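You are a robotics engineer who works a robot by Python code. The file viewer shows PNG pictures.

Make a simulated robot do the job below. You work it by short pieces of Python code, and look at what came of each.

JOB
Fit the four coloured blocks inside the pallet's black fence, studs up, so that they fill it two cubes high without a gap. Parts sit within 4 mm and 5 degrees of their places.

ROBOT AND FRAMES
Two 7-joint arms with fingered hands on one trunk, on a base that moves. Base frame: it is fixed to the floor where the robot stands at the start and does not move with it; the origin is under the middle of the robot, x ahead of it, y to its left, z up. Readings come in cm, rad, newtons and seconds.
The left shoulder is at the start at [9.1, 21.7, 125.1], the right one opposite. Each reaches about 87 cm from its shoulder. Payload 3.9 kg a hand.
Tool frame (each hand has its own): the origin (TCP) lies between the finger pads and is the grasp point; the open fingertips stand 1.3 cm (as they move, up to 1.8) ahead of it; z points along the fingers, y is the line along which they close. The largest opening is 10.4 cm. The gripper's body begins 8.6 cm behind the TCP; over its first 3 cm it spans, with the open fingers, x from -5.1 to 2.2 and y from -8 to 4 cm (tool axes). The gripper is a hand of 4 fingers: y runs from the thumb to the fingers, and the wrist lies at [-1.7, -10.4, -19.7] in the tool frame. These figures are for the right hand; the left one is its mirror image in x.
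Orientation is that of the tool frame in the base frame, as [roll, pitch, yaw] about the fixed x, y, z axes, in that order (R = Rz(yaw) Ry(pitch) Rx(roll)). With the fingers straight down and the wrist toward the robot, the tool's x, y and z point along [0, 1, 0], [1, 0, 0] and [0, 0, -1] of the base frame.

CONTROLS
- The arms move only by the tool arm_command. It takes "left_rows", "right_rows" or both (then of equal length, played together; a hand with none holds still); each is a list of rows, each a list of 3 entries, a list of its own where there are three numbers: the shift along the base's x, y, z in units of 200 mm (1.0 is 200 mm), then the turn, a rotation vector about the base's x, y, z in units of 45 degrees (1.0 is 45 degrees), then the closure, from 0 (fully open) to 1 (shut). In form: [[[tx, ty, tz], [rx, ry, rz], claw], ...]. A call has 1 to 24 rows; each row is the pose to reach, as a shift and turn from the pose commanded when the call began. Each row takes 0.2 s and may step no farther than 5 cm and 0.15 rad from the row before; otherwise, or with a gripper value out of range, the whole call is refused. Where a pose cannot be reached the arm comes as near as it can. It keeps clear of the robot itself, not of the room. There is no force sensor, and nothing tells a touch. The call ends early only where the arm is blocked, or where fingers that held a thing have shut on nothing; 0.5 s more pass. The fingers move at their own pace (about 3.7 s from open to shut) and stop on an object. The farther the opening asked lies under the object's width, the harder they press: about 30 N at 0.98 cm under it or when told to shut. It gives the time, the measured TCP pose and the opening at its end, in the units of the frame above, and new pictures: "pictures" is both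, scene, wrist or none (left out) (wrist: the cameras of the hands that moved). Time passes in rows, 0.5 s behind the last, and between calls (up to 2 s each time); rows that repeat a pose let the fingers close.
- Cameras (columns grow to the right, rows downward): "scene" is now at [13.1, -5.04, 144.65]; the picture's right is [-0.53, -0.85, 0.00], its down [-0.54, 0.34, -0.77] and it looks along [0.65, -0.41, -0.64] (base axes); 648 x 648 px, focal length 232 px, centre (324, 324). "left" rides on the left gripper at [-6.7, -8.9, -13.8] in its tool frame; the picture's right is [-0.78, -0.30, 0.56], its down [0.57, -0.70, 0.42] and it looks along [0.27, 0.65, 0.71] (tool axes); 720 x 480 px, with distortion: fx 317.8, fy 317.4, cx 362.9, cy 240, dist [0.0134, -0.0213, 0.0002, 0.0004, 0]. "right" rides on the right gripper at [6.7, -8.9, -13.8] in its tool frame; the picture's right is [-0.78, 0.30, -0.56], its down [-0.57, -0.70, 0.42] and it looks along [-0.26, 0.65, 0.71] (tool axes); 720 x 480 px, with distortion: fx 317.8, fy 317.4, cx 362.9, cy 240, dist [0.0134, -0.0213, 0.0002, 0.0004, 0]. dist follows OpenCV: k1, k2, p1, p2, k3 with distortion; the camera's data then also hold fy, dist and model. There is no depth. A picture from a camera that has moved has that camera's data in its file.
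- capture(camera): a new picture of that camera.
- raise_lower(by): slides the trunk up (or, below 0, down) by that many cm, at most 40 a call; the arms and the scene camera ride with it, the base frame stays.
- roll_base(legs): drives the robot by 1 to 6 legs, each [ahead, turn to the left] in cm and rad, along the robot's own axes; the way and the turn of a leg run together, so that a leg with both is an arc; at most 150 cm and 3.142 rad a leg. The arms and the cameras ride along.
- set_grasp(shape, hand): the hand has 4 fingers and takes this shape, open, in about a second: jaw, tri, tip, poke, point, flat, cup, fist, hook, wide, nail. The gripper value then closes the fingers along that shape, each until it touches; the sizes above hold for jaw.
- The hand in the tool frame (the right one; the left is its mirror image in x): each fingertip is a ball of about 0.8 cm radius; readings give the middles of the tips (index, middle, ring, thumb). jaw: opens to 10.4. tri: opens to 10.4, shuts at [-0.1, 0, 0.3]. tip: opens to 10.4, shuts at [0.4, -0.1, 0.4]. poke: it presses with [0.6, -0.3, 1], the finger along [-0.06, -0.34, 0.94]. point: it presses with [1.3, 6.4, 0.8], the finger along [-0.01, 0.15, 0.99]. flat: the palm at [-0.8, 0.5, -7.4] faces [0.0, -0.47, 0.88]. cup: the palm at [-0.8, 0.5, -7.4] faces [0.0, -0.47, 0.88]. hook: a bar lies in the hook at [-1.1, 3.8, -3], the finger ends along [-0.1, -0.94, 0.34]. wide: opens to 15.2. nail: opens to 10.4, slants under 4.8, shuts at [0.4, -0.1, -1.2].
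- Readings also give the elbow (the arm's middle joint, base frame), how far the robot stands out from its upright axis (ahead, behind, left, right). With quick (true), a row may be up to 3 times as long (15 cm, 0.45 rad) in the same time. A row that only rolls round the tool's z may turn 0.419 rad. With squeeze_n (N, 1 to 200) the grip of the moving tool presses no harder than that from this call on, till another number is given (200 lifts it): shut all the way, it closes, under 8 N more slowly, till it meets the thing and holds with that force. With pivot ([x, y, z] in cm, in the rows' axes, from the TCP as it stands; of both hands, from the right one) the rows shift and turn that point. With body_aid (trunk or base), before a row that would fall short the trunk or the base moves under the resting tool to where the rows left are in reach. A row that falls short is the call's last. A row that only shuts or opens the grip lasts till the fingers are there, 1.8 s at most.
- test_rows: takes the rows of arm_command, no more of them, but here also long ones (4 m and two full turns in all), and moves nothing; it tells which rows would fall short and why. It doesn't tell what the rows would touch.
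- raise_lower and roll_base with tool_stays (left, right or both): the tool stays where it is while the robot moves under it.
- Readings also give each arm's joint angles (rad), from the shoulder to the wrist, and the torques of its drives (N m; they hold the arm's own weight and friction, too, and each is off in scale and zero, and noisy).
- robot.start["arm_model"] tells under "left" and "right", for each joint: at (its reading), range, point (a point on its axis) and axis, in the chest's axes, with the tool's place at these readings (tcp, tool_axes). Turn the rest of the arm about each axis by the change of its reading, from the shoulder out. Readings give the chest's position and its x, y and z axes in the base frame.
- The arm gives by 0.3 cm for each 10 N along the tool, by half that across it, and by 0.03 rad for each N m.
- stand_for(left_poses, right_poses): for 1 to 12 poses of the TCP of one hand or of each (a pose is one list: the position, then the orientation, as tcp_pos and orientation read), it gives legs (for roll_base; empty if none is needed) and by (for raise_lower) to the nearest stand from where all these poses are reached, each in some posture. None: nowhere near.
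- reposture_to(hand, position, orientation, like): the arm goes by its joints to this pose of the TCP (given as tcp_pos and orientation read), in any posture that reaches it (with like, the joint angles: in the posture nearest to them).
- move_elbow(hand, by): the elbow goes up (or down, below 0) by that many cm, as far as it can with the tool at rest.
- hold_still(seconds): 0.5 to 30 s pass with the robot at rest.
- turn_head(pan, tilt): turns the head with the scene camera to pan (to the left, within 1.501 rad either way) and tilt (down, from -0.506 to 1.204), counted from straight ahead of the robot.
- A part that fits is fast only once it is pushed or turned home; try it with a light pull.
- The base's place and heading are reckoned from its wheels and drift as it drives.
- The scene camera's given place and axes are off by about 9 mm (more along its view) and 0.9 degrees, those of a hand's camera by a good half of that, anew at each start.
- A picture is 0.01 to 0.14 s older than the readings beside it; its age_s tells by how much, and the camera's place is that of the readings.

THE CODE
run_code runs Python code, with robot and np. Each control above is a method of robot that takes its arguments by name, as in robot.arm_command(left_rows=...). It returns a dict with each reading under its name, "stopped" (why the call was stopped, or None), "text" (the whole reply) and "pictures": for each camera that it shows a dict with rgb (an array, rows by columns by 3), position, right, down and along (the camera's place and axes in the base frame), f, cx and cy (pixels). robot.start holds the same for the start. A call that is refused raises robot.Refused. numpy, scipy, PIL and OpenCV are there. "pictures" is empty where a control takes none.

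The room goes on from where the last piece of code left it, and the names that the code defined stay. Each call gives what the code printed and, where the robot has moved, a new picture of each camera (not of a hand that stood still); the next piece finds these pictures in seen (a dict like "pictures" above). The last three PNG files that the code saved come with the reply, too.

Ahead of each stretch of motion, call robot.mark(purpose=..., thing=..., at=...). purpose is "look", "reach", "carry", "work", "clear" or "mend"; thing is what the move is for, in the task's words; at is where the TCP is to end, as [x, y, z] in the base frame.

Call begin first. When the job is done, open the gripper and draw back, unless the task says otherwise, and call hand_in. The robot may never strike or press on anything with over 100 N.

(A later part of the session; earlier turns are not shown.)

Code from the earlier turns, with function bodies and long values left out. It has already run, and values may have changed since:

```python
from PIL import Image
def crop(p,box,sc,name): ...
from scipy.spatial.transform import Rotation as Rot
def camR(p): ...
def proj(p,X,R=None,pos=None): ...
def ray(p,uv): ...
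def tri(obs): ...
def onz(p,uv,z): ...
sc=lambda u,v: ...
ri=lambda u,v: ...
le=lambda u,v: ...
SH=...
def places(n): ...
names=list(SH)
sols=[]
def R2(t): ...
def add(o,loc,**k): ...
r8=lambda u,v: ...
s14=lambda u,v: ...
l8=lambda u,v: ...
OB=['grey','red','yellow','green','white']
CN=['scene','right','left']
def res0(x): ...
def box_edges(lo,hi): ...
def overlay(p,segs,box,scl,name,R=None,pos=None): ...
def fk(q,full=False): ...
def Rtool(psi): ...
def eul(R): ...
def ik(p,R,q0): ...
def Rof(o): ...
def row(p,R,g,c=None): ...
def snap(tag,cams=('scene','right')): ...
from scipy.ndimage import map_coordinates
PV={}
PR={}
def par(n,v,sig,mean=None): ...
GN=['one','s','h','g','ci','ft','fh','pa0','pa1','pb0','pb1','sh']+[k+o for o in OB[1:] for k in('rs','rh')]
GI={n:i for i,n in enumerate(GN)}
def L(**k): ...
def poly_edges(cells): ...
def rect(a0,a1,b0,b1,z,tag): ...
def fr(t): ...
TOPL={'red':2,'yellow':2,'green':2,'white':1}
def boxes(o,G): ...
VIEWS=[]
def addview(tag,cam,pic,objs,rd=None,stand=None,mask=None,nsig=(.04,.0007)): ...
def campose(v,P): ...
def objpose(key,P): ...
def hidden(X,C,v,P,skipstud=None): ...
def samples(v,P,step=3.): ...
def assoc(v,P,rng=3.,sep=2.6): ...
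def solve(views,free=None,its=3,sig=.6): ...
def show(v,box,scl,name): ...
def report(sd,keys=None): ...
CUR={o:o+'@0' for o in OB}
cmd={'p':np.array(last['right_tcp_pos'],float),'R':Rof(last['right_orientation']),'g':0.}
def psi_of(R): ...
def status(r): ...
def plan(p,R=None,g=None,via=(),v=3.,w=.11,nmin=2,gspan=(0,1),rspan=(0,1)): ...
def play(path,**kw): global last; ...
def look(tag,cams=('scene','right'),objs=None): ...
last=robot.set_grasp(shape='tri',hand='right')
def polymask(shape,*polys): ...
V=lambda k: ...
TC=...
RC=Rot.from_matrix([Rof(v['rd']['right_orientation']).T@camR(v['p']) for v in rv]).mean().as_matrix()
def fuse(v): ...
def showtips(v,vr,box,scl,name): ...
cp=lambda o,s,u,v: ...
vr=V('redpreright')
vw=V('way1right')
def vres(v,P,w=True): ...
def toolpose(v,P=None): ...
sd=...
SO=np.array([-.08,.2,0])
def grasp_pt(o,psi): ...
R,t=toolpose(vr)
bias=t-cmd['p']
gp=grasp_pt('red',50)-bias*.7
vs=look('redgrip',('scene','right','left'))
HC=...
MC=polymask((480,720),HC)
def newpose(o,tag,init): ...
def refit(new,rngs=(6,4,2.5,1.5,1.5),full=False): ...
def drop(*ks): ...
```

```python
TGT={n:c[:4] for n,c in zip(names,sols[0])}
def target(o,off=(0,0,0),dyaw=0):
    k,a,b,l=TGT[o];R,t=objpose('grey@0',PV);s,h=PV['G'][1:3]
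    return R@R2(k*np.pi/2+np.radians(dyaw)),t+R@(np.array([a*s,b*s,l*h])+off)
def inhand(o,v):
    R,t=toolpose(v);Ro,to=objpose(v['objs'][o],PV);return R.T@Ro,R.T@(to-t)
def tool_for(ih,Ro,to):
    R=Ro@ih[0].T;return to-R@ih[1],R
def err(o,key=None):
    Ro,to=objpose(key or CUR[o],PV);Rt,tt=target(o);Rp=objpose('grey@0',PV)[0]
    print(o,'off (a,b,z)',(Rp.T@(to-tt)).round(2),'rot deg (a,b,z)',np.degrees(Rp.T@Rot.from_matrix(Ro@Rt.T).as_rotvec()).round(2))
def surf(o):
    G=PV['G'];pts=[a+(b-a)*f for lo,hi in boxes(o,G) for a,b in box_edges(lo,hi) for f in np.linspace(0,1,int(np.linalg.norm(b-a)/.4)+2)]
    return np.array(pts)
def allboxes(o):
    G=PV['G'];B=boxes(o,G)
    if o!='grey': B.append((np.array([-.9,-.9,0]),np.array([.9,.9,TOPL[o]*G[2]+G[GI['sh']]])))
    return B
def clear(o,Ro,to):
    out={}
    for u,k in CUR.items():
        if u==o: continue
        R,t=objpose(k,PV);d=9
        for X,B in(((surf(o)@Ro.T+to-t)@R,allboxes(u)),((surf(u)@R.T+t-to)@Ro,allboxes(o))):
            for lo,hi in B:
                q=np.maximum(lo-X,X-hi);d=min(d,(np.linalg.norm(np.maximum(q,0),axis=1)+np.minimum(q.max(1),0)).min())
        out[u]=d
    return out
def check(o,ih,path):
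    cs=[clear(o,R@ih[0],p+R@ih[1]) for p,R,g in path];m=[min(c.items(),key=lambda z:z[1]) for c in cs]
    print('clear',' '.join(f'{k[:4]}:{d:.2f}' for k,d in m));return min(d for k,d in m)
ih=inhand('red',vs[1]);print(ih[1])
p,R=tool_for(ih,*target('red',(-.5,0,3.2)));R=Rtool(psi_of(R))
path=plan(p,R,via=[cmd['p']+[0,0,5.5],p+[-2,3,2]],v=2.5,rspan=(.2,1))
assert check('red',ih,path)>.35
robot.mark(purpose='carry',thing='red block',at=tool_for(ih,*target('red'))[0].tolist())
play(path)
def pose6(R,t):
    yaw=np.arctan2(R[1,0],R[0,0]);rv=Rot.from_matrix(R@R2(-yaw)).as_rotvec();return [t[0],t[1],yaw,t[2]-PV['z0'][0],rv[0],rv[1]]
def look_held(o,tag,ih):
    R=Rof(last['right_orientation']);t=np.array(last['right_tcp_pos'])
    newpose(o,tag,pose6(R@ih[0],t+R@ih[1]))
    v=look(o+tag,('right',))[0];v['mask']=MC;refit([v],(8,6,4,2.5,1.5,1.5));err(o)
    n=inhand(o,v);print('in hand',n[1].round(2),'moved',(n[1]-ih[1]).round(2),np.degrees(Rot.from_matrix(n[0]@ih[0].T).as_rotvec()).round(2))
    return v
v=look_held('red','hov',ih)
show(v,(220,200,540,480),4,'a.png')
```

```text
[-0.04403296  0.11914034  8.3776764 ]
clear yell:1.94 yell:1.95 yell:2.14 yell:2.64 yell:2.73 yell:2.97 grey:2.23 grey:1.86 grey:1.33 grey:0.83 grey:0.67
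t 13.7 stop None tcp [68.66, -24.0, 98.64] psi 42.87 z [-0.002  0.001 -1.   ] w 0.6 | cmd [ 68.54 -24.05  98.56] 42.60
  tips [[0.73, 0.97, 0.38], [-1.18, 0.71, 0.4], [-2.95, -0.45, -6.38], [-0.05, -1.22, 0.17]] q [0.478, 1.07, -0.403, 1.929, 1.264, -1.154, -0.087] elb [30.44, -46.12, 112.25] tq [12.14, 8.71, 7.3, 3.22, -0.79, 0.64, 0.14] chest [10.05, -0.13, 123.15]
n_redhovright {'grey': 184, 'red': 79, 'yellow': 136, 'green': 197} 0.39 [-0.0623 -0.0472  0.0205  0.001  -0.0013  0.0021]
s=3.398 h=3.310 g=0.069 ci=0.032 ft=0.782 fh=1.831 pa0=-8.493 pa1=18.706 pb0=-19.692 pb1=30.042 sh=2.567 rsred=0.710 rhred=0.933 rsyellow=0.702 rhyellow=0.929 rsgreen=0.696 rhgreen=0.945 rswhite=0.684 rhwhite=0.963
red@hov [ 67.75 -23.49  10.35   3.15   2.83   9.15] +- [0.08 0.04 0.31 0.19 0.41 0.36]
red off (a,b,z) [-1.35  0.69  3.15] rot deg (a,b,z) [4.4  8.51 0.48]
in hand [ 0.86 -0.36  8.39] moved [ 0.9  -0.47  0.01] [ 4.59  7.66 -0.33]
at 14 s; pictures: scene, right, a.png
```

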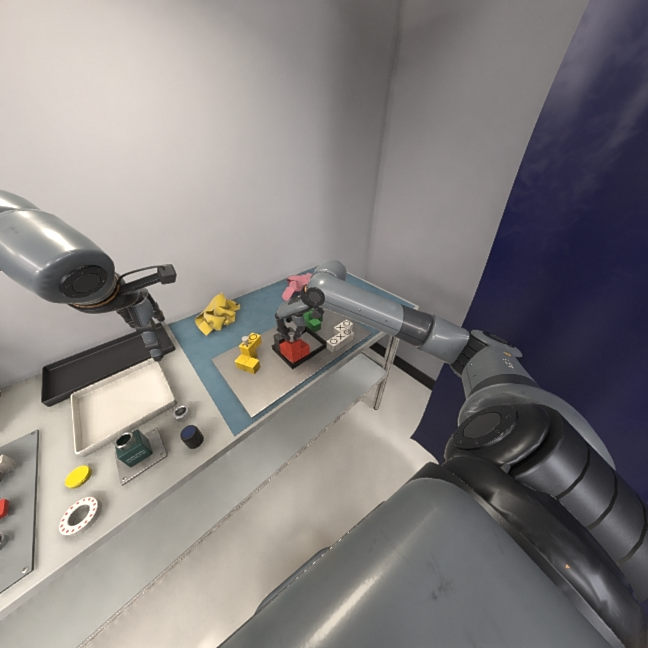

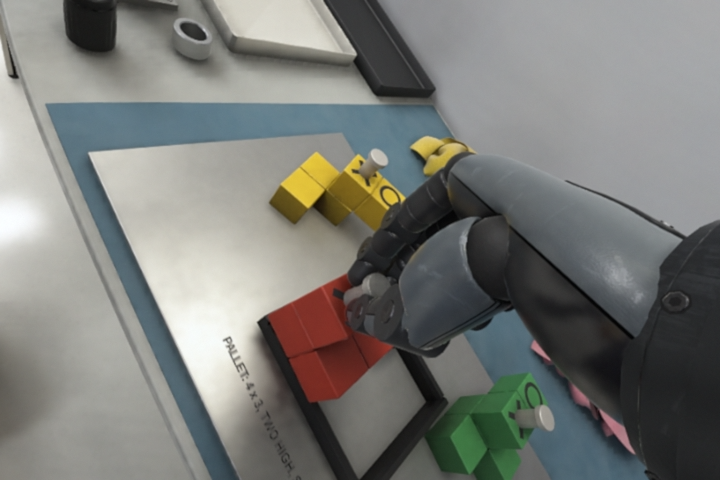

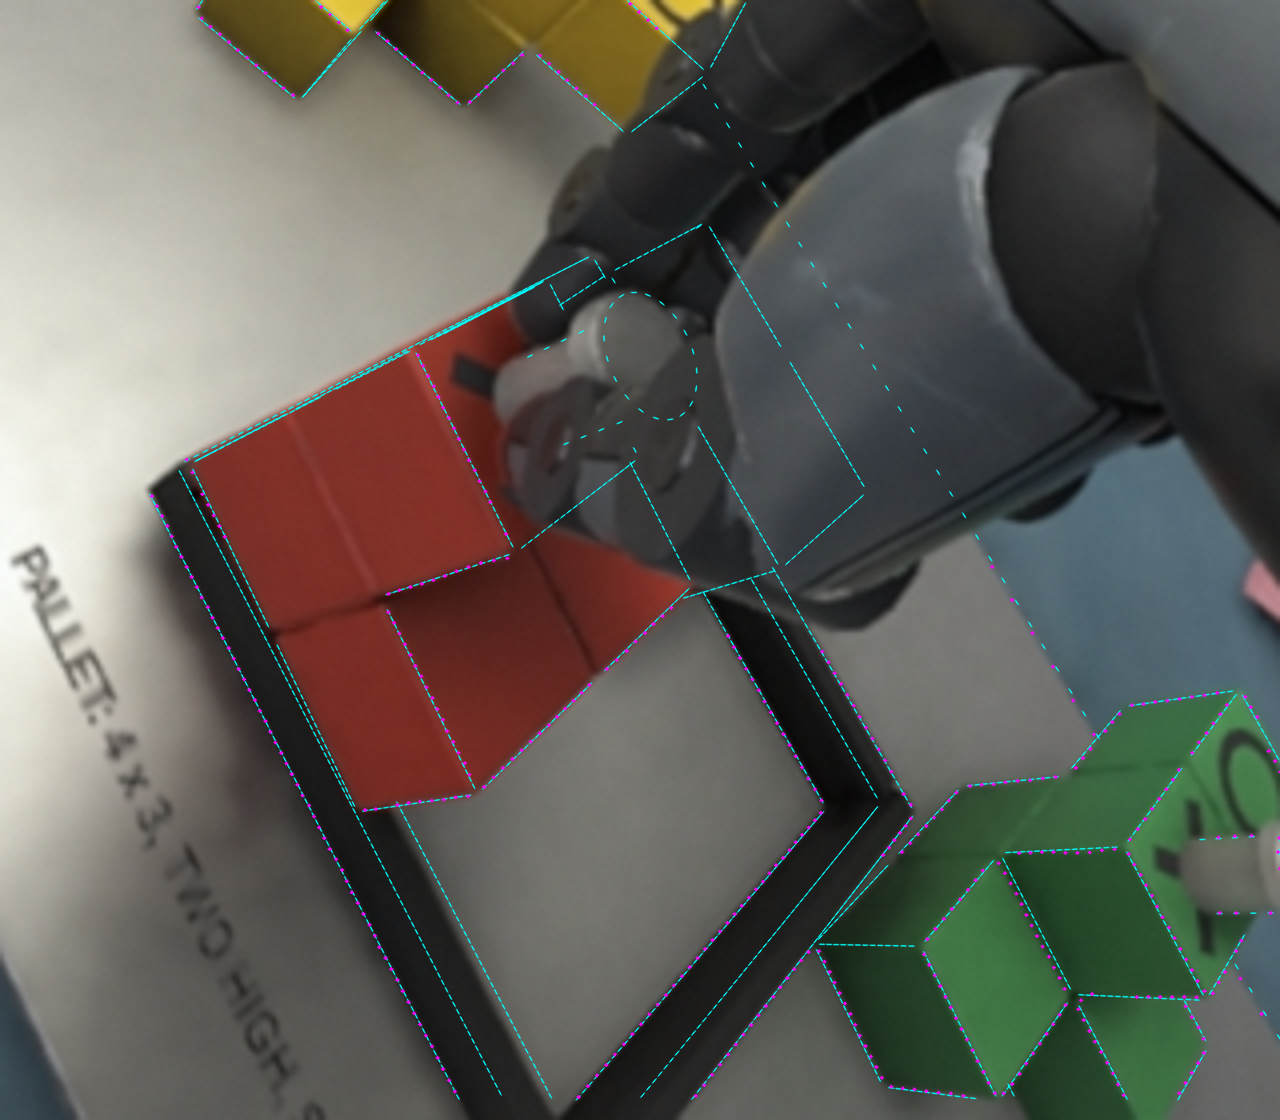

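```python
def assoc(v,P,rng=3.,sep=2.6):
    Sm=samples(v,P);v['S']=Sm;v['M']={}
    if not Sm: return
    uv=np.array([s[2] for s in Sm]);tg=np.array([s[3] for s in Sm]);ids=np.array([s[5] for s in Sm]);nr=np.c_[-tg[:,1],tg[:,0]]
    dd=uv[None]-uv[:,None]
    dn=np.abs((dd*nr[:,None]).sum(2));dt=np.abs((dd*tg[:,None]).sum(2))
    dn[(dt>1.7)|(ids[None]==ids[:,None])|(np.abs(tg@tg.T)<.6)]=99
    # silhouette samples of a coloured piece are not disturbed by that piece's own inner edges
    Rc,C=campose(v,P);ob=np.array([s[0] for s in Sm]);sil=np.zeros(len(Sm),bool)
    for o in set(ob)-{'grey'}:
        I=np.where(ob==o)[0];R,t=objpose(v['objs'][o],P);X=(np.array([Sm[i][1] for i in I])@P['G'])@R.T+t
        n3=np.c_[nr[I],np.zeros(len(I))]@Rc.T;u={'objs':{o:v['objs'][o]}}
        h=[hidden(C+(X+sg*.06*n3-C)*3,C,u,P,o) for sg in(-1,1)];sil[I]=h[0]!=h[1]
    dn[sil[:,None]&(ob[:,None]==ob[None])&~sil[None]]=99;near=dn.min(1)
    ts=np.arange(-rng-1.5,rng+1.51,.25)
    pt=uv[:,None,None]+nr[:,None,None]*ts[None,:,None,None]+tg[:,None,None]*np.array([-1,0,1.])[None,None,:,None]
    pf=np.stack([map_coordinates(v['im'][...,c],[pt[...,1],pt[...,0]],order=3,mode='nearest') for c in range(3)],-1)
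    pr=pf.mean(2);gr=np.linalg.norm(pr[:,4:]-pr[:,:-4],axis=2);tt=ts[2:-2]
    gt=np.linalg.norm(pf[:,2:-2,2]-pf[:,2:-2,0],axis=2)/2
    M={}
    for i,s in enumerate(Sm):
        if near[i]<sep or s[4]=='x' or s[0] in v.get('skip',()): continue
        if v['mask'] is not None and v['mask'][int(uv[i,1]),int(uv[i,0])]: continue
        g=gr[i];lim=min(rng,near[i]*.5)
        pk=[j for j in range(1,len(g)-1) if g[j]>=g[j-1] and g[j]>g[j+1] and abs(tt[j])<=lim and g[j]>7 and gt[i,j]<.35*g[j]]
        if not pk: continue
        j=max(pk,key=lambda j:g[j]*np.exp(-.5*(tt[j]/rng)**2))
        if g[j]<.45*g.max(): continue
        off=tt[j]+.25*.5*(g[j-1]-g[j+1])/(g[j-1]-2*g[j]+g[j+1])
        w=min(1,g[j]/20)*{'p':.3,'cc':.6,'head':.6,'stem':.5,'f':.6,'ft':.5}.get(s[4],1)*(.5 if s[4]=='cv' and s[0]!='grey' and not sil[i] else 1)
        M.setdefault(s[0],[]).append((s[1],uv[i]+nr[i]*off,nr[i],w))
    v['M']={o:tuple(np.array(z) for z in zip(*m)) for o,m in M.items()}
_vres=vres
def circ(tp):
    a=np.array(tp)[[0,1,3],:2];return np.linalg.solve(2*(a[1:]-a[0]),(a[1:]**2).sum(1)-(a[0]**2).sum())
def studpt(o,v,P=None):
    P=P or PV;R,t=toolpose(v,P);Ro,to=objpose(v['objs'][o],P);return R.T@(to+Ro@[0,0,TOPL[o]*P['G'][2]+1.45]-t)
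def vres(v,P,w=True):
    r=_vres(v,P,w)
    if 'held' in v:
        o,c=v['held'];e=(studpt(o,v,P)-c)/[.04,.04,.12]*.6;r=np.r_[r,e if w else 0*e]
    return r
vg=V('redgripright');vh=V('redhovright')
refit([vg,V('redgripscene')],(2,1.5));SP=studpt('red',vg);print('stud in tool',SP,circ(vg['rd']['right_fingertips']),circ(vh['rd']['right_fingertips']))
vh['held']=('red',SP+[0,0,.05]);refit([vh]);err('red');print(studpt('red',vh))
newpose('red','hov2',PV['red@hov']);v2=addview('redhov2','right',seen['right'],CUR,last,mask=MC);v2['held']=vh['held'];refit([v2]);err('red');print(studpt('red',v2))
show(v2,(220,200,540,480),4,'a.png')
```

```text
n_redgripright {'grey': 123, 'red': 114, 'yellow': 56} 0.39 [ 0.0062  0.0247  0.0183 -0.0004 -0.0003  0.0001]
n_redgripscene {'grey': 14, 'red': 23, 'green': 32, 'white': 11} 0.34 [ 0.0036  0.0013  0.0079 -0.0001  0.0001  0.0002]
s=3.398 h=3.310 g=0.069 ci=0.032 ft=0.782 fh=1.831 pa0=-8.493 pa1=18.706 pb0=-19.692 pb1=30.042 sh=2.567 rsred=0.710 rhred=0.933 rsyellow=0.702 rhyellow=0.929 rsgreen=0.696 rhgreen=0.945 rswhite=0.684 rhwhite=0.963
red@grip [62.83 -9.32 17.36 -0.13 -0.22  0.23] +- [0.05 0.02 0.24 0.07 0.27 0.31]
stud in tool [-0.08960954  0.16843777  0.33865588] [-0.11154349  0.03582371] [-0.11573415  0.03731627]
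n_redhovright {'grey': 183, 'red': 83, 'yellow': 136, 'green': 200} 0.41 [-0.0637 -0.0406  0.0227  0.001  -0.0014  0.002 ]
s=3.398 h=3.310 g=0.069 ci=0.032 ft=0.782 fh=1.831 pa0=-8.493 pa1=18.706 pb0=-19.692 pb1=30.042 sh=2.567 rsred=0.710 rhred=0.933 rsyellow=0.702 rhyellow=0.929 rsgreen=0.696 rhgreen=0.945 rswhite=0.684 rhwhite=0.963
red@hov [ 67.64 -23.45  10.4    3.38   3.02   8.67] +- [0.04 0.02 0.28 0.06 0.26 0.25]
red off (a,b,z) [-1.45  0.75  3.38] rot deg (a,b,z) [4.5  8.   0.53]
[-0.13089821  0.19429594  0.17926457]
n_redhov2right {'grey': 185, 'red': 78, 'yellow': 137, 'green': 199} 0.43 [-0.0651 -0.0422  0.0223  0.001  -0.0013  0.0019]
s=3.398 h=3.310 g=0.069 ci=0.032 ft=0.782 fh=1.831 pa0=-8.493 pa1=18.706 pb0=-19.692 pb1=30.042 sh=2.567 rsred=0.710 rhred=0.933 rsyellow=0.702 rhyellow=0.929 rsgreen=0.696 rhgreen=0.945 rswhite=0.684 rhwhite=0.963
red@hov2 [ 67.74 -23.49  10.6    3.21   2.57   7.69] +- [0.04 0.02 0.28 0.06 0.26 0.3 ]
red off (a,b,z) [-1.37  0.69  3.21] rot deg (a,b,z) [3.89 7.11 0.73]
[-0.0866455  0.1784442  0.3258883]
at 14 s; pictures: a.png
```

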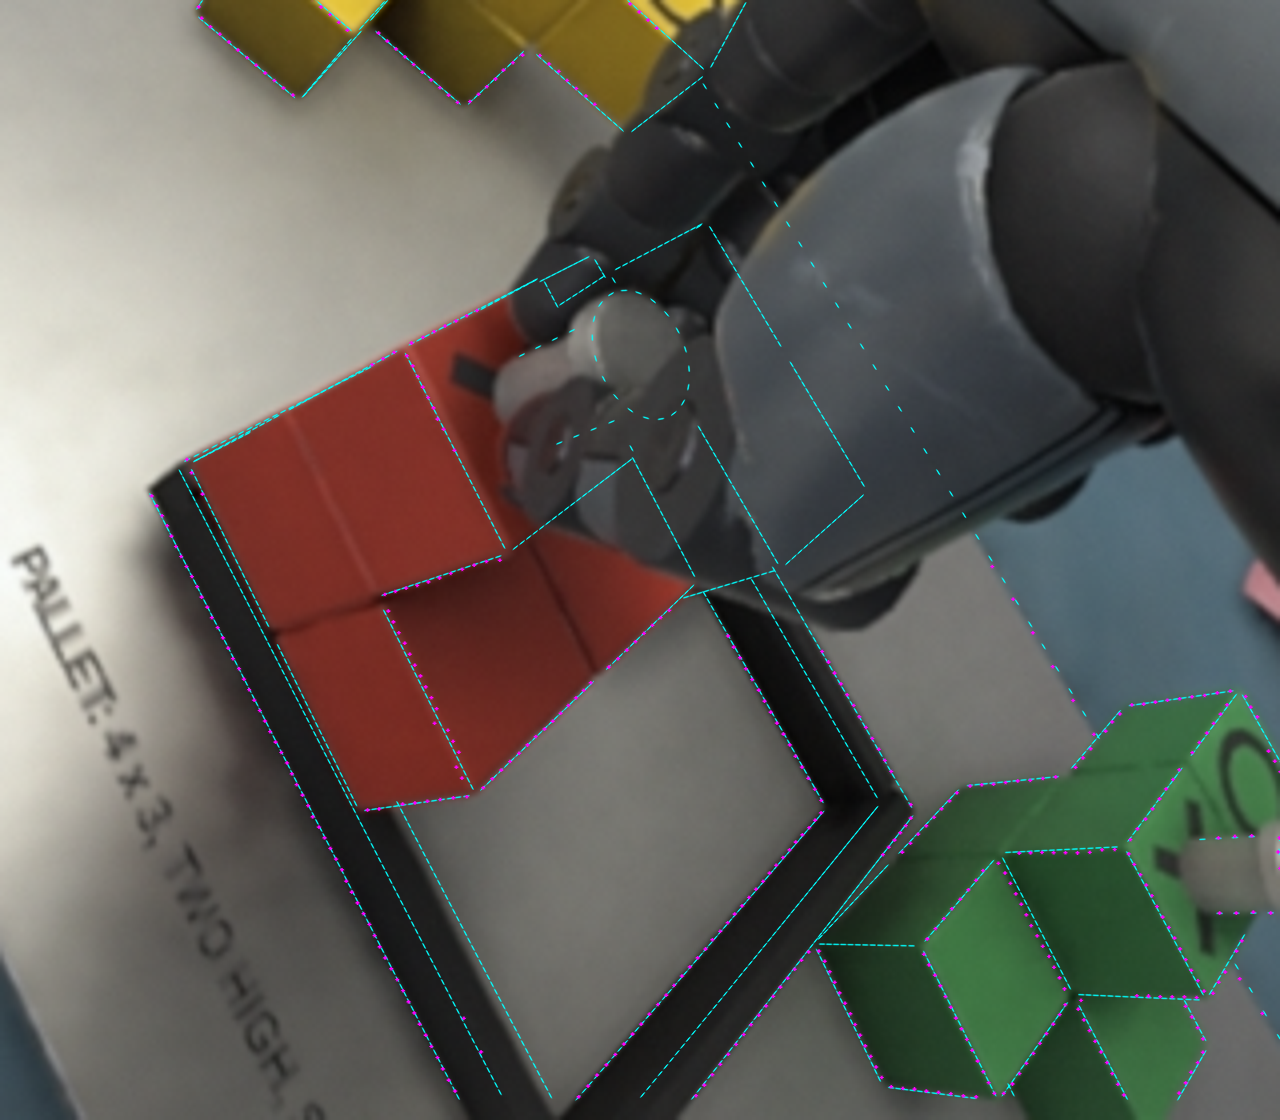

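```python
def crop2(p,box,sc,name,gam=.7):
    a=p['rgb'][box[1]:box[3],box[0]:box[2]].astype(float)/255
    im=Image.fromarray((np.clip(a*1.3,0,1)**gam*255).astype(np.uint8));im.resize((im.width*sc,im.height*sc),Image.LANCZOS).save(name)
crop2(v2['p'],(250,260,410,420),8,'a.png',1);crop2(vg['p'],(270,260,430,420),8,'b.png',.9);crop2(v2['p'],(370,340,570,480),7,'c.png')
```

```text
at 14 s; pictures: a.png, b.png, c.png
```

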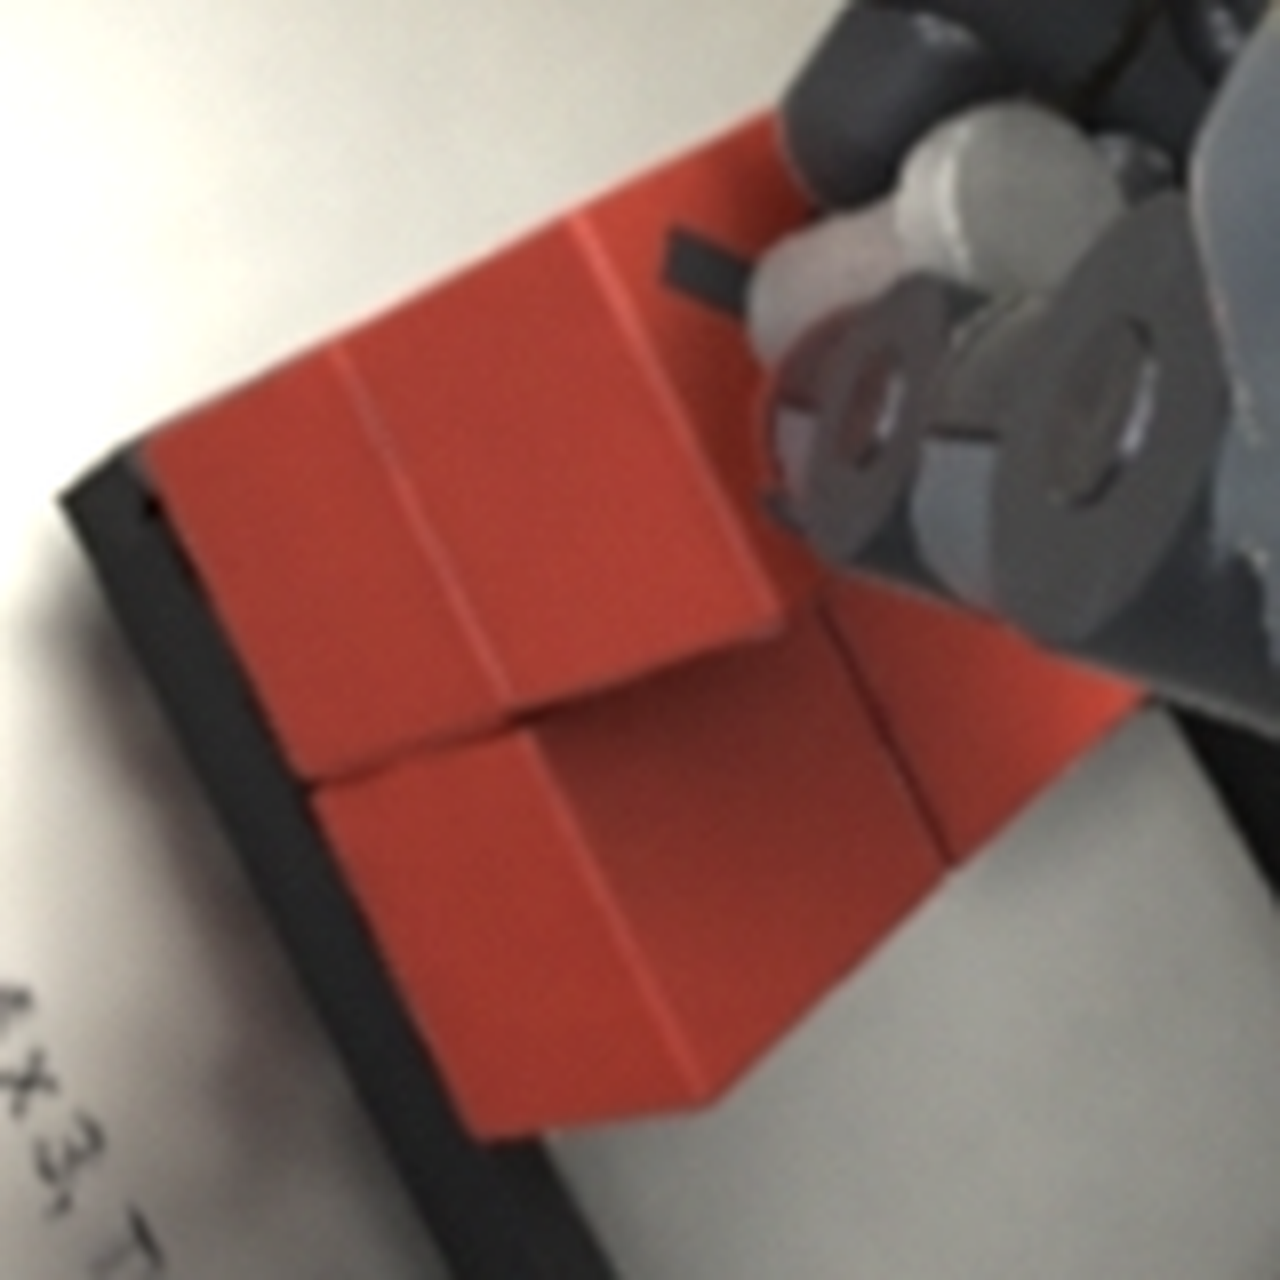

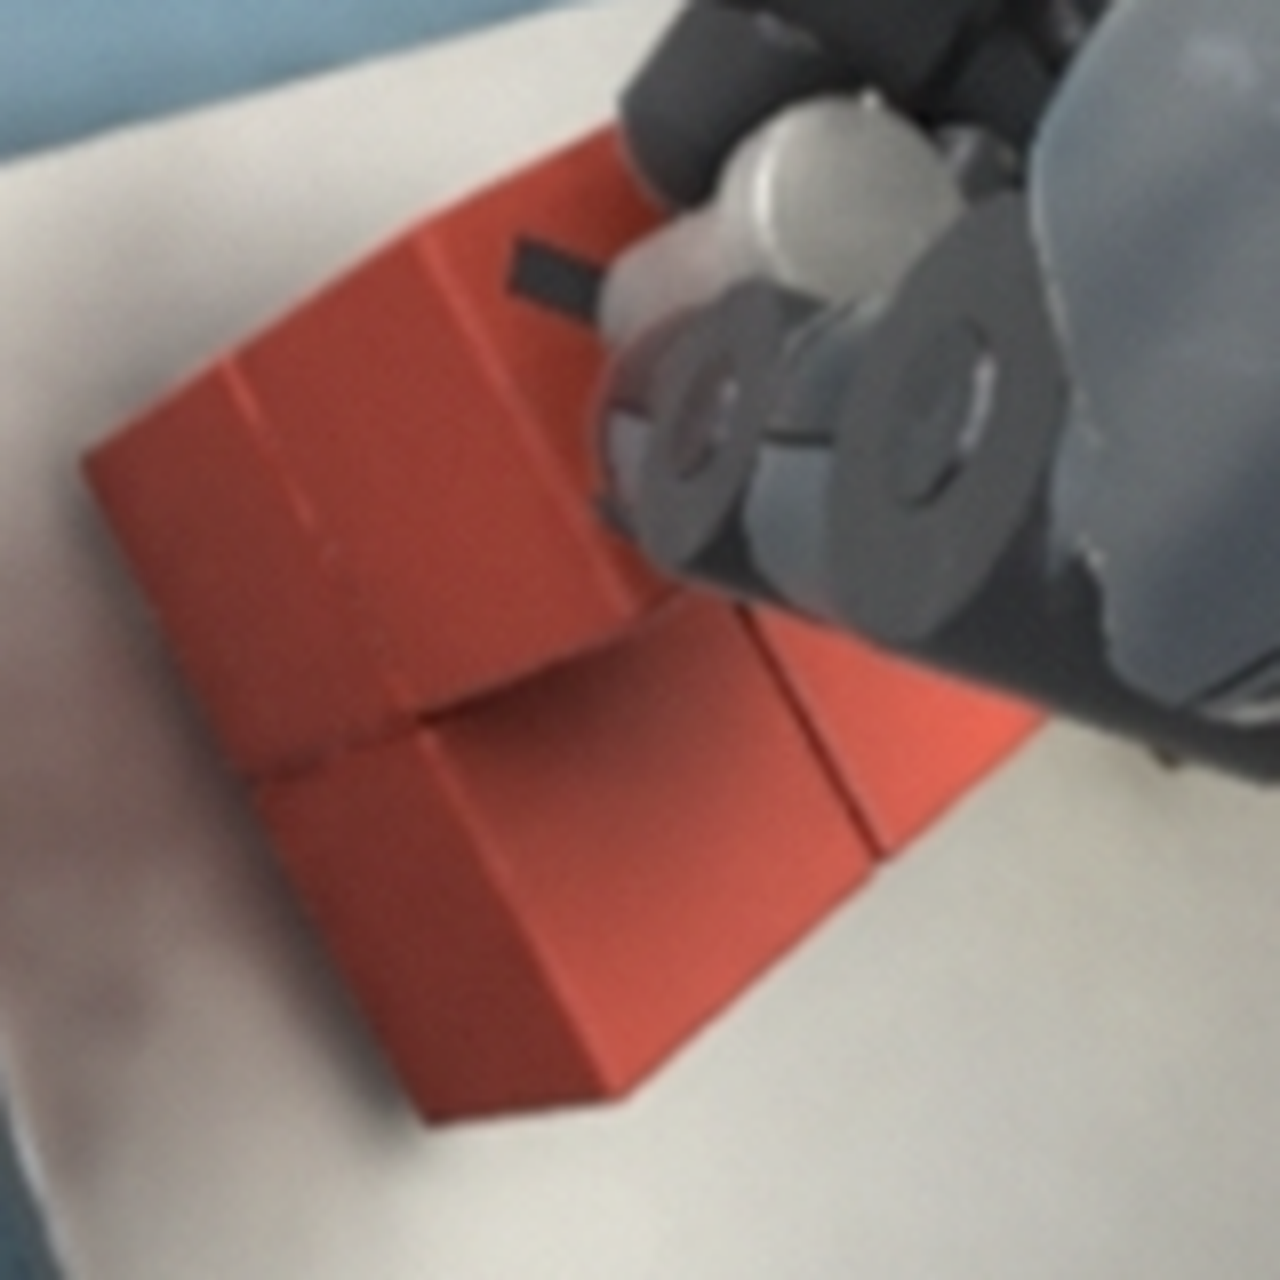

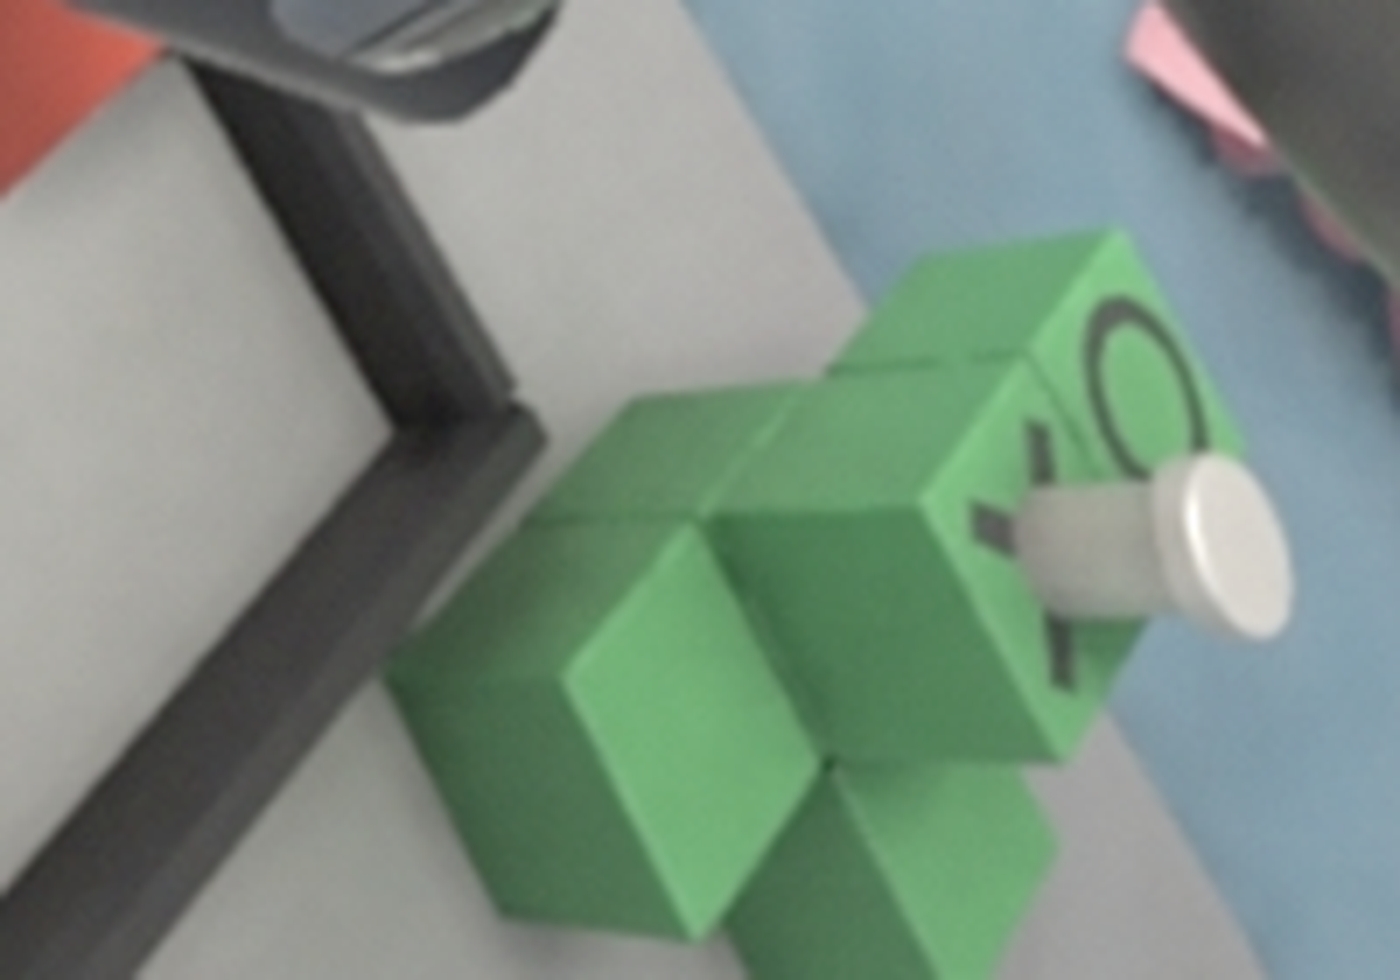

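```python
if 'bv' not in GI:
    GN.append('bv');GI['bv']=len(GN)-1
    PV['G']=np.r_[PV['G'],.1];PR['G']=(np.r_[PR['G'][0],.1],np.r_[PR['G'][1],.05])
for c in CN: par('eb_'+c,[0],.5)
def poly_edges(cells):
    cs=set(cells);E=[]
    for c in cells:
        for ax in range(3):
            o=[i for i in range(3) if i!=ax]
            for si in (-1,1):
                for sj in (-1,1):
                    def nb(i,j):
                        d=list(c);d[o[0]]+=i;d[o[1]]+=j;return tuple(d) in cs
                    A,B,D=nb(si,0),nb(0,sj),nb(si,sj)
                    co=lambda axis,sg,ins=1: L(h=c[2]+.5+.5*sg) if axis==2 else L(s=c[axis]+.5*sg,g=-sg*ins)
                    n1=np.eye(3)[o[0]]*si;n2=np.eye(3)[o[1]]*sj
                    if not A and not B: tag=('cv',n1,n2)
                    elif A and not B and not D and si>0: tag=('seam',n2,n1)
                    elif B and not A and not D and sj>0: tag=('seam',n1,n2)
                    elif A and B and not D: tag=('x',)
                    else: continue
                    a=[None]*3;a[o[0]]=co(o[0],si,not(tag[0]=='seam' and A));a[o[1]]=co(o[1],sj,not(tag[0]=='seam' and B));b=list(a);a[ax]=co(ax,-1);b[ax]=co(ax,1)
                    E.append((np.array(a),np.array(b),tag))
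    return E
EDG={o:poly_edges(SH[o]) for o in OB}
pl=rect(L(pa0=1),L(pa1=1),L(pb0=1),L(pb1=1),L(),('p',))[:3]
EDG['grey']+=rect(*fr(0),L(),('f',))+rect(*fr(1),L(),('f',))+rect(*fr(1),L(fh=1),('ft',))+rect(*fr(0),L(fh=1),('x',))+pl
def samples(v,P,step=3.):
    G=P['G'];Rc,C=campose(v,P);out=[];bv=L(bv=1)
    for o,key in v['objs'].items():
        R,t=objpose(key,P);A=[];D=[];TG=[];ID=[];A0=[];c=(C-t)@R
        for i,(a,b,tag) in enumerate(EDG[o]):
            W=np.array([R@(a@G)+t,R@(b@G)+t])
            if ((W-C)@Rc)[:,2].min()<3: continue
            uv=proj(v['p'],W,Rc,C);ln=np.linalg.norm(uv[1]-uv[0])
            if ln<6 or ln>3000: continue
            d=(b-a)@G;d/=np.linalg.norm(d);w=c-a@G;w-=d*(w@d);w/=np.linalg.norm(w);tg=tag[0];sh=np.zeros(3)
            if tg=='cv':
                n1,n2=tag[1:];f1,f2=w@n1,w@n2
                if max(f1,f2)<0: continue
                if min(f1,f2)>.04: tg='in';sh=(n1+n2)*(.7071-1)
                else: m=np.cross(d,w);m*=np.sign(m@(n1+n2));sh=m-n1-n2;tg='oc'
            elif tg=='seam':
                if w@tag[1]<.2: continue
                sh=-.4*tag[1]
            st=step*(3 if tg=='p' else 1);m=max(2.2/ln,.06 if tg in('in','oc','seam') else 0)
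            for f in np.linspace(m,1-m,max(2,int(ln/st))):
                A0.append(a+(b-a)*f);A.append(A0[-1]+np.outer(sh,bv));D.append(d);TG.append(tg);ID.append(i)
        n1=len(A)
        if o!='grey':
            a0=np.arctan2(c[1],c[0])
            for an in a0+np.pi+np.linspace(-1.45,1.45,12):
                A.append(np.array([L(**{'rh'+o:np.cos(an)}),L(**{'rh'+o:np.sin(an)}),L(h=TOPL[o],sh=1)]));D.append([-np.sin(an),np.cos(an),0]);TG.append('head');ID.append(900)
            for sg in(-1,1):
                an=a0+sg*np.arccos(min(1,G[GI['rs'+o]]/np.hypot(c[0],c[1])))
                for f in(.1,.22,.34,.46):
                    A.append(np.array([L(**{'rs'+o:np.cos(an)}),L(**{'rs'+o:np.sin(an)}),L(h=TOPL[o],sh=f)]));D.append([0,0,1]);TG.append('stem');ID.append(902+sg)
        if not n1: continue
        A=np.array(A);D=np.array(D,float)
        X=(A@G)@R.T+t;cc=(X-C)@Rc;X0=(np.array(A0)@G)@R.T+t
        hid=np.r_[hidden(X0,C,v,P),hidden(X[n1:],C,v,P,o)] if n1<len(X) else hidden(X0,C,v,P)
        uv=proj(v['p'],X,Rc,C);tg=proj(v['p'],X+.02*D@R.T,Rc,C)-uv;tg/=np.linalg.norm(tg,axis=1)[:,None]+1e-12
        Hh,Ww=v['im'].shape[:2]
        ok=~hid&(uv[:,0]>5)&(uv[:,0]<Ww-6)&(uv[:,1]>5)&(uv[:,1]<Hh-6)&(cc[:,2]>3)&(np.hypot(cc[:,0],cc[:,1])/cc[:,2]<(1.6 if v['cam']!='scene' else 3))
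        for i in np.where(ok)[0]: out.append((o,A[i],uv[i],tg[i],TG[i],OB.index(o)*1000+ID[i]))
    return out
def assoc(v,P,rng=3.,sep=2.6):
    Sm=samples(v,P);v['S']=Sm;v['M']={}
    if not Sm: return
    uv=np.array([s[2] for s in Sm]);tg=np.array([s[3] for s in Sm]);ids=np.array([s[5] for s in Sm]);nr=np.c_[-tg[:,1],tg[:,0]]
    ob=np.array([s[0] for s in Sm]);ty=np.array([s[4] for s in Sm])
    dd=uv[None]-uv[:,None]
    dn=np.abs((dd*nr[:,None]).sum(2));dt=np.abs((dd*tg[:,None]).sum(2))
    dn[(dt>1.7)|(ids[None]==ids[:,None])|(np.abs(tg@tg.T)<.6)]=99
    strong=(ty=='oc')&(ob!='grey');weak=np.isin(ty,['in','seam','x'])
    dn[strong[:,None]&weak[None]]=99;near=dn.min(1)
    ts=np.arange(-rng-3.5,rng+3.51,.25)
    pt=uv[:,None,None]+nr[:,None,None]*ts[None,:,None,None]+tg[:,None,None]*np.array([-1.5,-.5,.5,1.5])[None,None,:,None]
    pf=np.stack([map_coordinates(v['im'][...,c],[pt[...,1],pt[...,0]],order=3,mode='nearest') for c in range(3)],-1)
    pr=pf.mean(2);gr=np.linalg.norm(pr[:,4:]-pr[:,:-4],axis=2);tt=ts[2:-2];pc=pr[:,2:-2]
    gt=np.linalg.norm(pf[:,2:-2,3]-pf[:,2:-2,0],axis=2)/3
    M={}
    for i,s in enumerate(Sm):
        if near[i]<sep or s[4]=='x' or s[0] in v.get('skip',()): continue
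        if v['mask'] is not None and v['mask'][int(uv[i,1]),int(uv[i,0])]: continue
        g=gr[i];lim=min(rng,near[i]*.5)
        if s[4] in('in','seam'):
            if near[i]<5: continue
            e=np.maximum(g-1.5,0)**2;K=np.exp(-.5*((tt[:,None]-tt[None])/1.5)**2);es=K@e;ok=np.where(np.abs(tt)<=lim+.5)[0];j=ok[np.argmax(es[ok])]
            if j in(ok[0],ok[-1]): continue
            gm=g[np.abs(tt-tt[j])<1.6].max()
            if gm<5: continue
            off=tt[j]+.125*(es[j-1]-es[j+1])/(es[j-1]-2*es[j]+es[j+1]);w=min(1,gm/10)*.5;ct=0
        else:
            pk=[j for j in range(8,len(g)-8) if g[j]>=g[j-1] and g[j]>g[j+1] and abs(tt[j])<=lim and g[j]>7 and gt[i,j]<.35*g[j]]
            if not pk: continue
            j=max(pk,key=lambda j:g[j]*np.exp(-.5*(tt[j]/rng)**2))
            if g[j]<.45*g[8:-8].max(): continue
            off=tt[j]+.125*(g[j-1]-g[j+1])/(g[j-1]-2*g[j]+g[j+1])
            w=min(1,g[j]/22)*{'p':.3,'head':.6,'stem':.5,'f':.7,'ft':.4}.get(s[4],1)
            a,b=pc[i,j+8],pc[i,j-8];ct=(((a-b)/(a+b+1))*(a-b)**2).sum()/(((a-b)**2).sum()+1)
        M.setdefault(s[0],[]).append((s[1],uv[i]+nr[i]*off,nr[i],w,ct,s[4]))
    v['M']={o:tuple(np.array(z) for z in zip(*m)) for o,m in M.items()}
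def vres(v,P,w=True):
    Rc,C=campose(v,P);r=[np.zeros(0)]
    for o,m in v['M'].items():
        A,uv,nr,ww,ct=m[:5];R,t=objpose(v['objs'][o],P)
        e=((proj(v['p'],(A@P['G'])@R.T+t,Rc,C)-uv)*nr).sum(1)-P['eb_'+v['cam']][0]*ct;r.append(e*ww if w else e)
    for u,k,uv in v.get('tips',()):
        R,t=toolpose(u,P);e=proj(v['p'],R@np.array(u['rd']['right_fingertips'][k])+t,Rc,C)[0]-uv
        r.append(e*.5 if w else e*0)
    if 'held' in v:
        o,c=v['held'];e=(studpt(o,v,P)-c)/[.06,.08,.12]*.6;r.append(e if w else 0*e)
    return np.concatenate(r)
def solve(views,free=None,its=3,sig=.6):
    deps=lambda v:['G','z0','cam_'+v['cam'],'eb_'+v['cam'],v['key']]+([v['stand']] if v['stand'] else [])+[v['objs'][o] for o in v['M']]
    keys=sorted({k for v in views for k in deps(v) if free is None or k in free});ix={};n=0
    for k in keys: ix[k]=np.arange(n,n+len(PV[k]));n+=len(PV[k])
    for it in range(its):
        H=np.zeros((n,n));b=np.zeros(n)
        for k in keys:
            m,s=PR[k];H[ix[k],ix[k]]+=1/s**2;b[ix[k]]+=(PV[k]-m)/s**2
        for v in views:
            r=vres(v,PV)
            if not len(r): continue
            e=vres(v,PV,False);W=1/(1+(e/max(.5,1.5*np.percentile(np.abs(e),85) if it==0 else 0))**2)/sig**2;J=[];I=[]
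            for k in dict.fromkeys(deps(v)):
                if k not in ix: continue
                for j in range(len(PV[k])):
                    P=dict(PV);P[k]=PV[k].copy();P[k][j]+=1e-5;J.append((vres(v,P)-r)/1e-5);I.append(ix[k][j])
            if not I: continue
            J=np.array(J);H[np.ix_(I,I)]+=(J*W)@J.T;b[I]+=J@(W*r)
        d=-np.linalg.solve(H,b)
        for k in keys: PV[k]=PV[k]+d[ix[k]]
    Cv=np.linalg.inv(H);sd=np.sqrt(np.diag(Cv));return {k:sd[ix[k]] for k in keys}
drop('redhovright')
PR['red@grip']=(np.r_[PV['red@grip'][:3],0,0,0],np.array([2,2,.3,.02,.004,.004]))
vg['held']=('red',np.array([-.11,.04,.35]));v2['held']=('red',np.array([-.11,.04,.38]))
for rng in (3,2,2,1.5):
    for v in VIEWS: assoc(v,PV,rng if v is v2 else 1.5)
    sd=solve(VIEWS,its=3)
report(sd)
for v in VIEWS: e=vres(v,PV,False);print(v['key'],len(e),np.sqrt(np.mean(e**2)).round(2),PV[v['key']].round(4))
err('red');print(studpt('red',vg),studpt('red',v2))
show(v2,(220,200,540,480),4,'a.png');show(vg,(260,220,550,480),4,'b.png')
```

```text
s=3.412 h=3.375 g=0.055 ci=0.020 ft=0.785 fh=1.954 pa0=-8.507 pa1=18.793 pb0=-19.774 pb1=30.085 sh=2.533 rsred=0.707 rhred=0.909 rsyellow=0.703 rhyellow=0.883 rsgreen=0.695 rhgreen=0.883 rswhite=0.707 rhwhite=0.896 bv=0.080
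base0 [ 0.05 -0.11  0.06] +- [0.06 0.08 0.06]
cam_left [ 0.67 -0.02  0.32 -0.35  0.17  0.31] +- [0.07 0.06 0.07 0.08 0.08 0.09]
cam_right [-0.02  0.32 -0.67 -0.19 -0.32  0.49] +- [0.04 0.04 0.06 0.07 0.06 0.08]
cam_scene [ 0.77  0.4  -0.93 -0.54  0.58 -0.04] +- [0.22 0.26 0.13 0.18 0.16 0.13]
eb_left [0.54] +- [0.1]
eb_right [0.47] +- [0.06]
eb_scene [0.38] +- [0.12]
green@0 [ 83.02 -37.68   5.35] +- [0.08 0.06 0.17]
grey@0 [ 71.01 -34.09   9.92] +- [0.06 0.05 0.11]
red@0 [62.9  -9.21 16.16] +- [0.04 0.03 0.13]
red@grip [62.81 -9.32 17.48 -0.01  0.02 -0.02] +- [0.05 0.04 0.22 0.02 0.14 0.17]
red@hov2 [ 67.74 -23.53  10.53   3.32   2.91   7.59] +- [0.06 0.04 0.24 0.06 0.24 0.31]
white@0 [ 68.66 -44.77  11.19] +- [0.07 0.06 0.16]
yellow@0 [ 77.78 -12.39  35.76] +- [0.05 0.05 0.12]
z0 [86.85] +- [0.07]
n_startscene 246 0.43 [ 0.0022  0.006  -0.0112 -0.0002  0.0001 -0.    ]
n_standscene 278 0.38 [ 0.0038  0.0039  0.0072 -0.0001 -0.0001 -0.0002]
n_startright 622 0.37 [ 0.0071  0.0262 -0.0034 -0.0001  0.0003 -0.001 ]
n_standright 775 0.36 [ 0.0024 -0.0174 -0.0134  0.     -0.0003 -0.0004]
n_startleft 700 0.42 [-0.021  -0.0172  0.0204  0.0006 -0.0001 -0.0004]
n_standleft 663 0.42 [ 0.0638 -0.0413  0.0314 -0.      0.0002  0.    ]
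n_way1right 496 0.32 [ 0.0421 -0.0018  0.0039 -0.0002  0.0006 -0.0004]
n_redprescene 65 0.47 [ 0.0011 -0.0012 -0.0001 -0.      0.0001  0.0001]
n_redpreright 341 0.36 [-0.0153 -0.0182 -0.0047 -0.0001  0.0001  0.0005]
n_redpreleft 317 0.42 [-0.0206  0.0577 -0.0478 -0.0009  0.0001  0.0007]
n_redgripscene 77 0.33 [ 0.0005 -0.0048  0.0005  0.0002  0.      0.0002]
n_redgripright 345 0.39 [ 0.0116  0.0035 -0.0105 -0.0001  0.      0.0006]
n_redhov2right 684 0.38 [-0.0402 -0.0241  0.023   0.0007 -0.001   0.001 ]
red off (a,b,z) [-1.4   0.72  3.32] rot deg (a,b,z) [4.21 6.95 0.61]
[-0.08842528  0.10184956  0.25947739] [-0.12073114  0.12605628  0.22734541]
at 14 s; pictures: a.png, b.png
```

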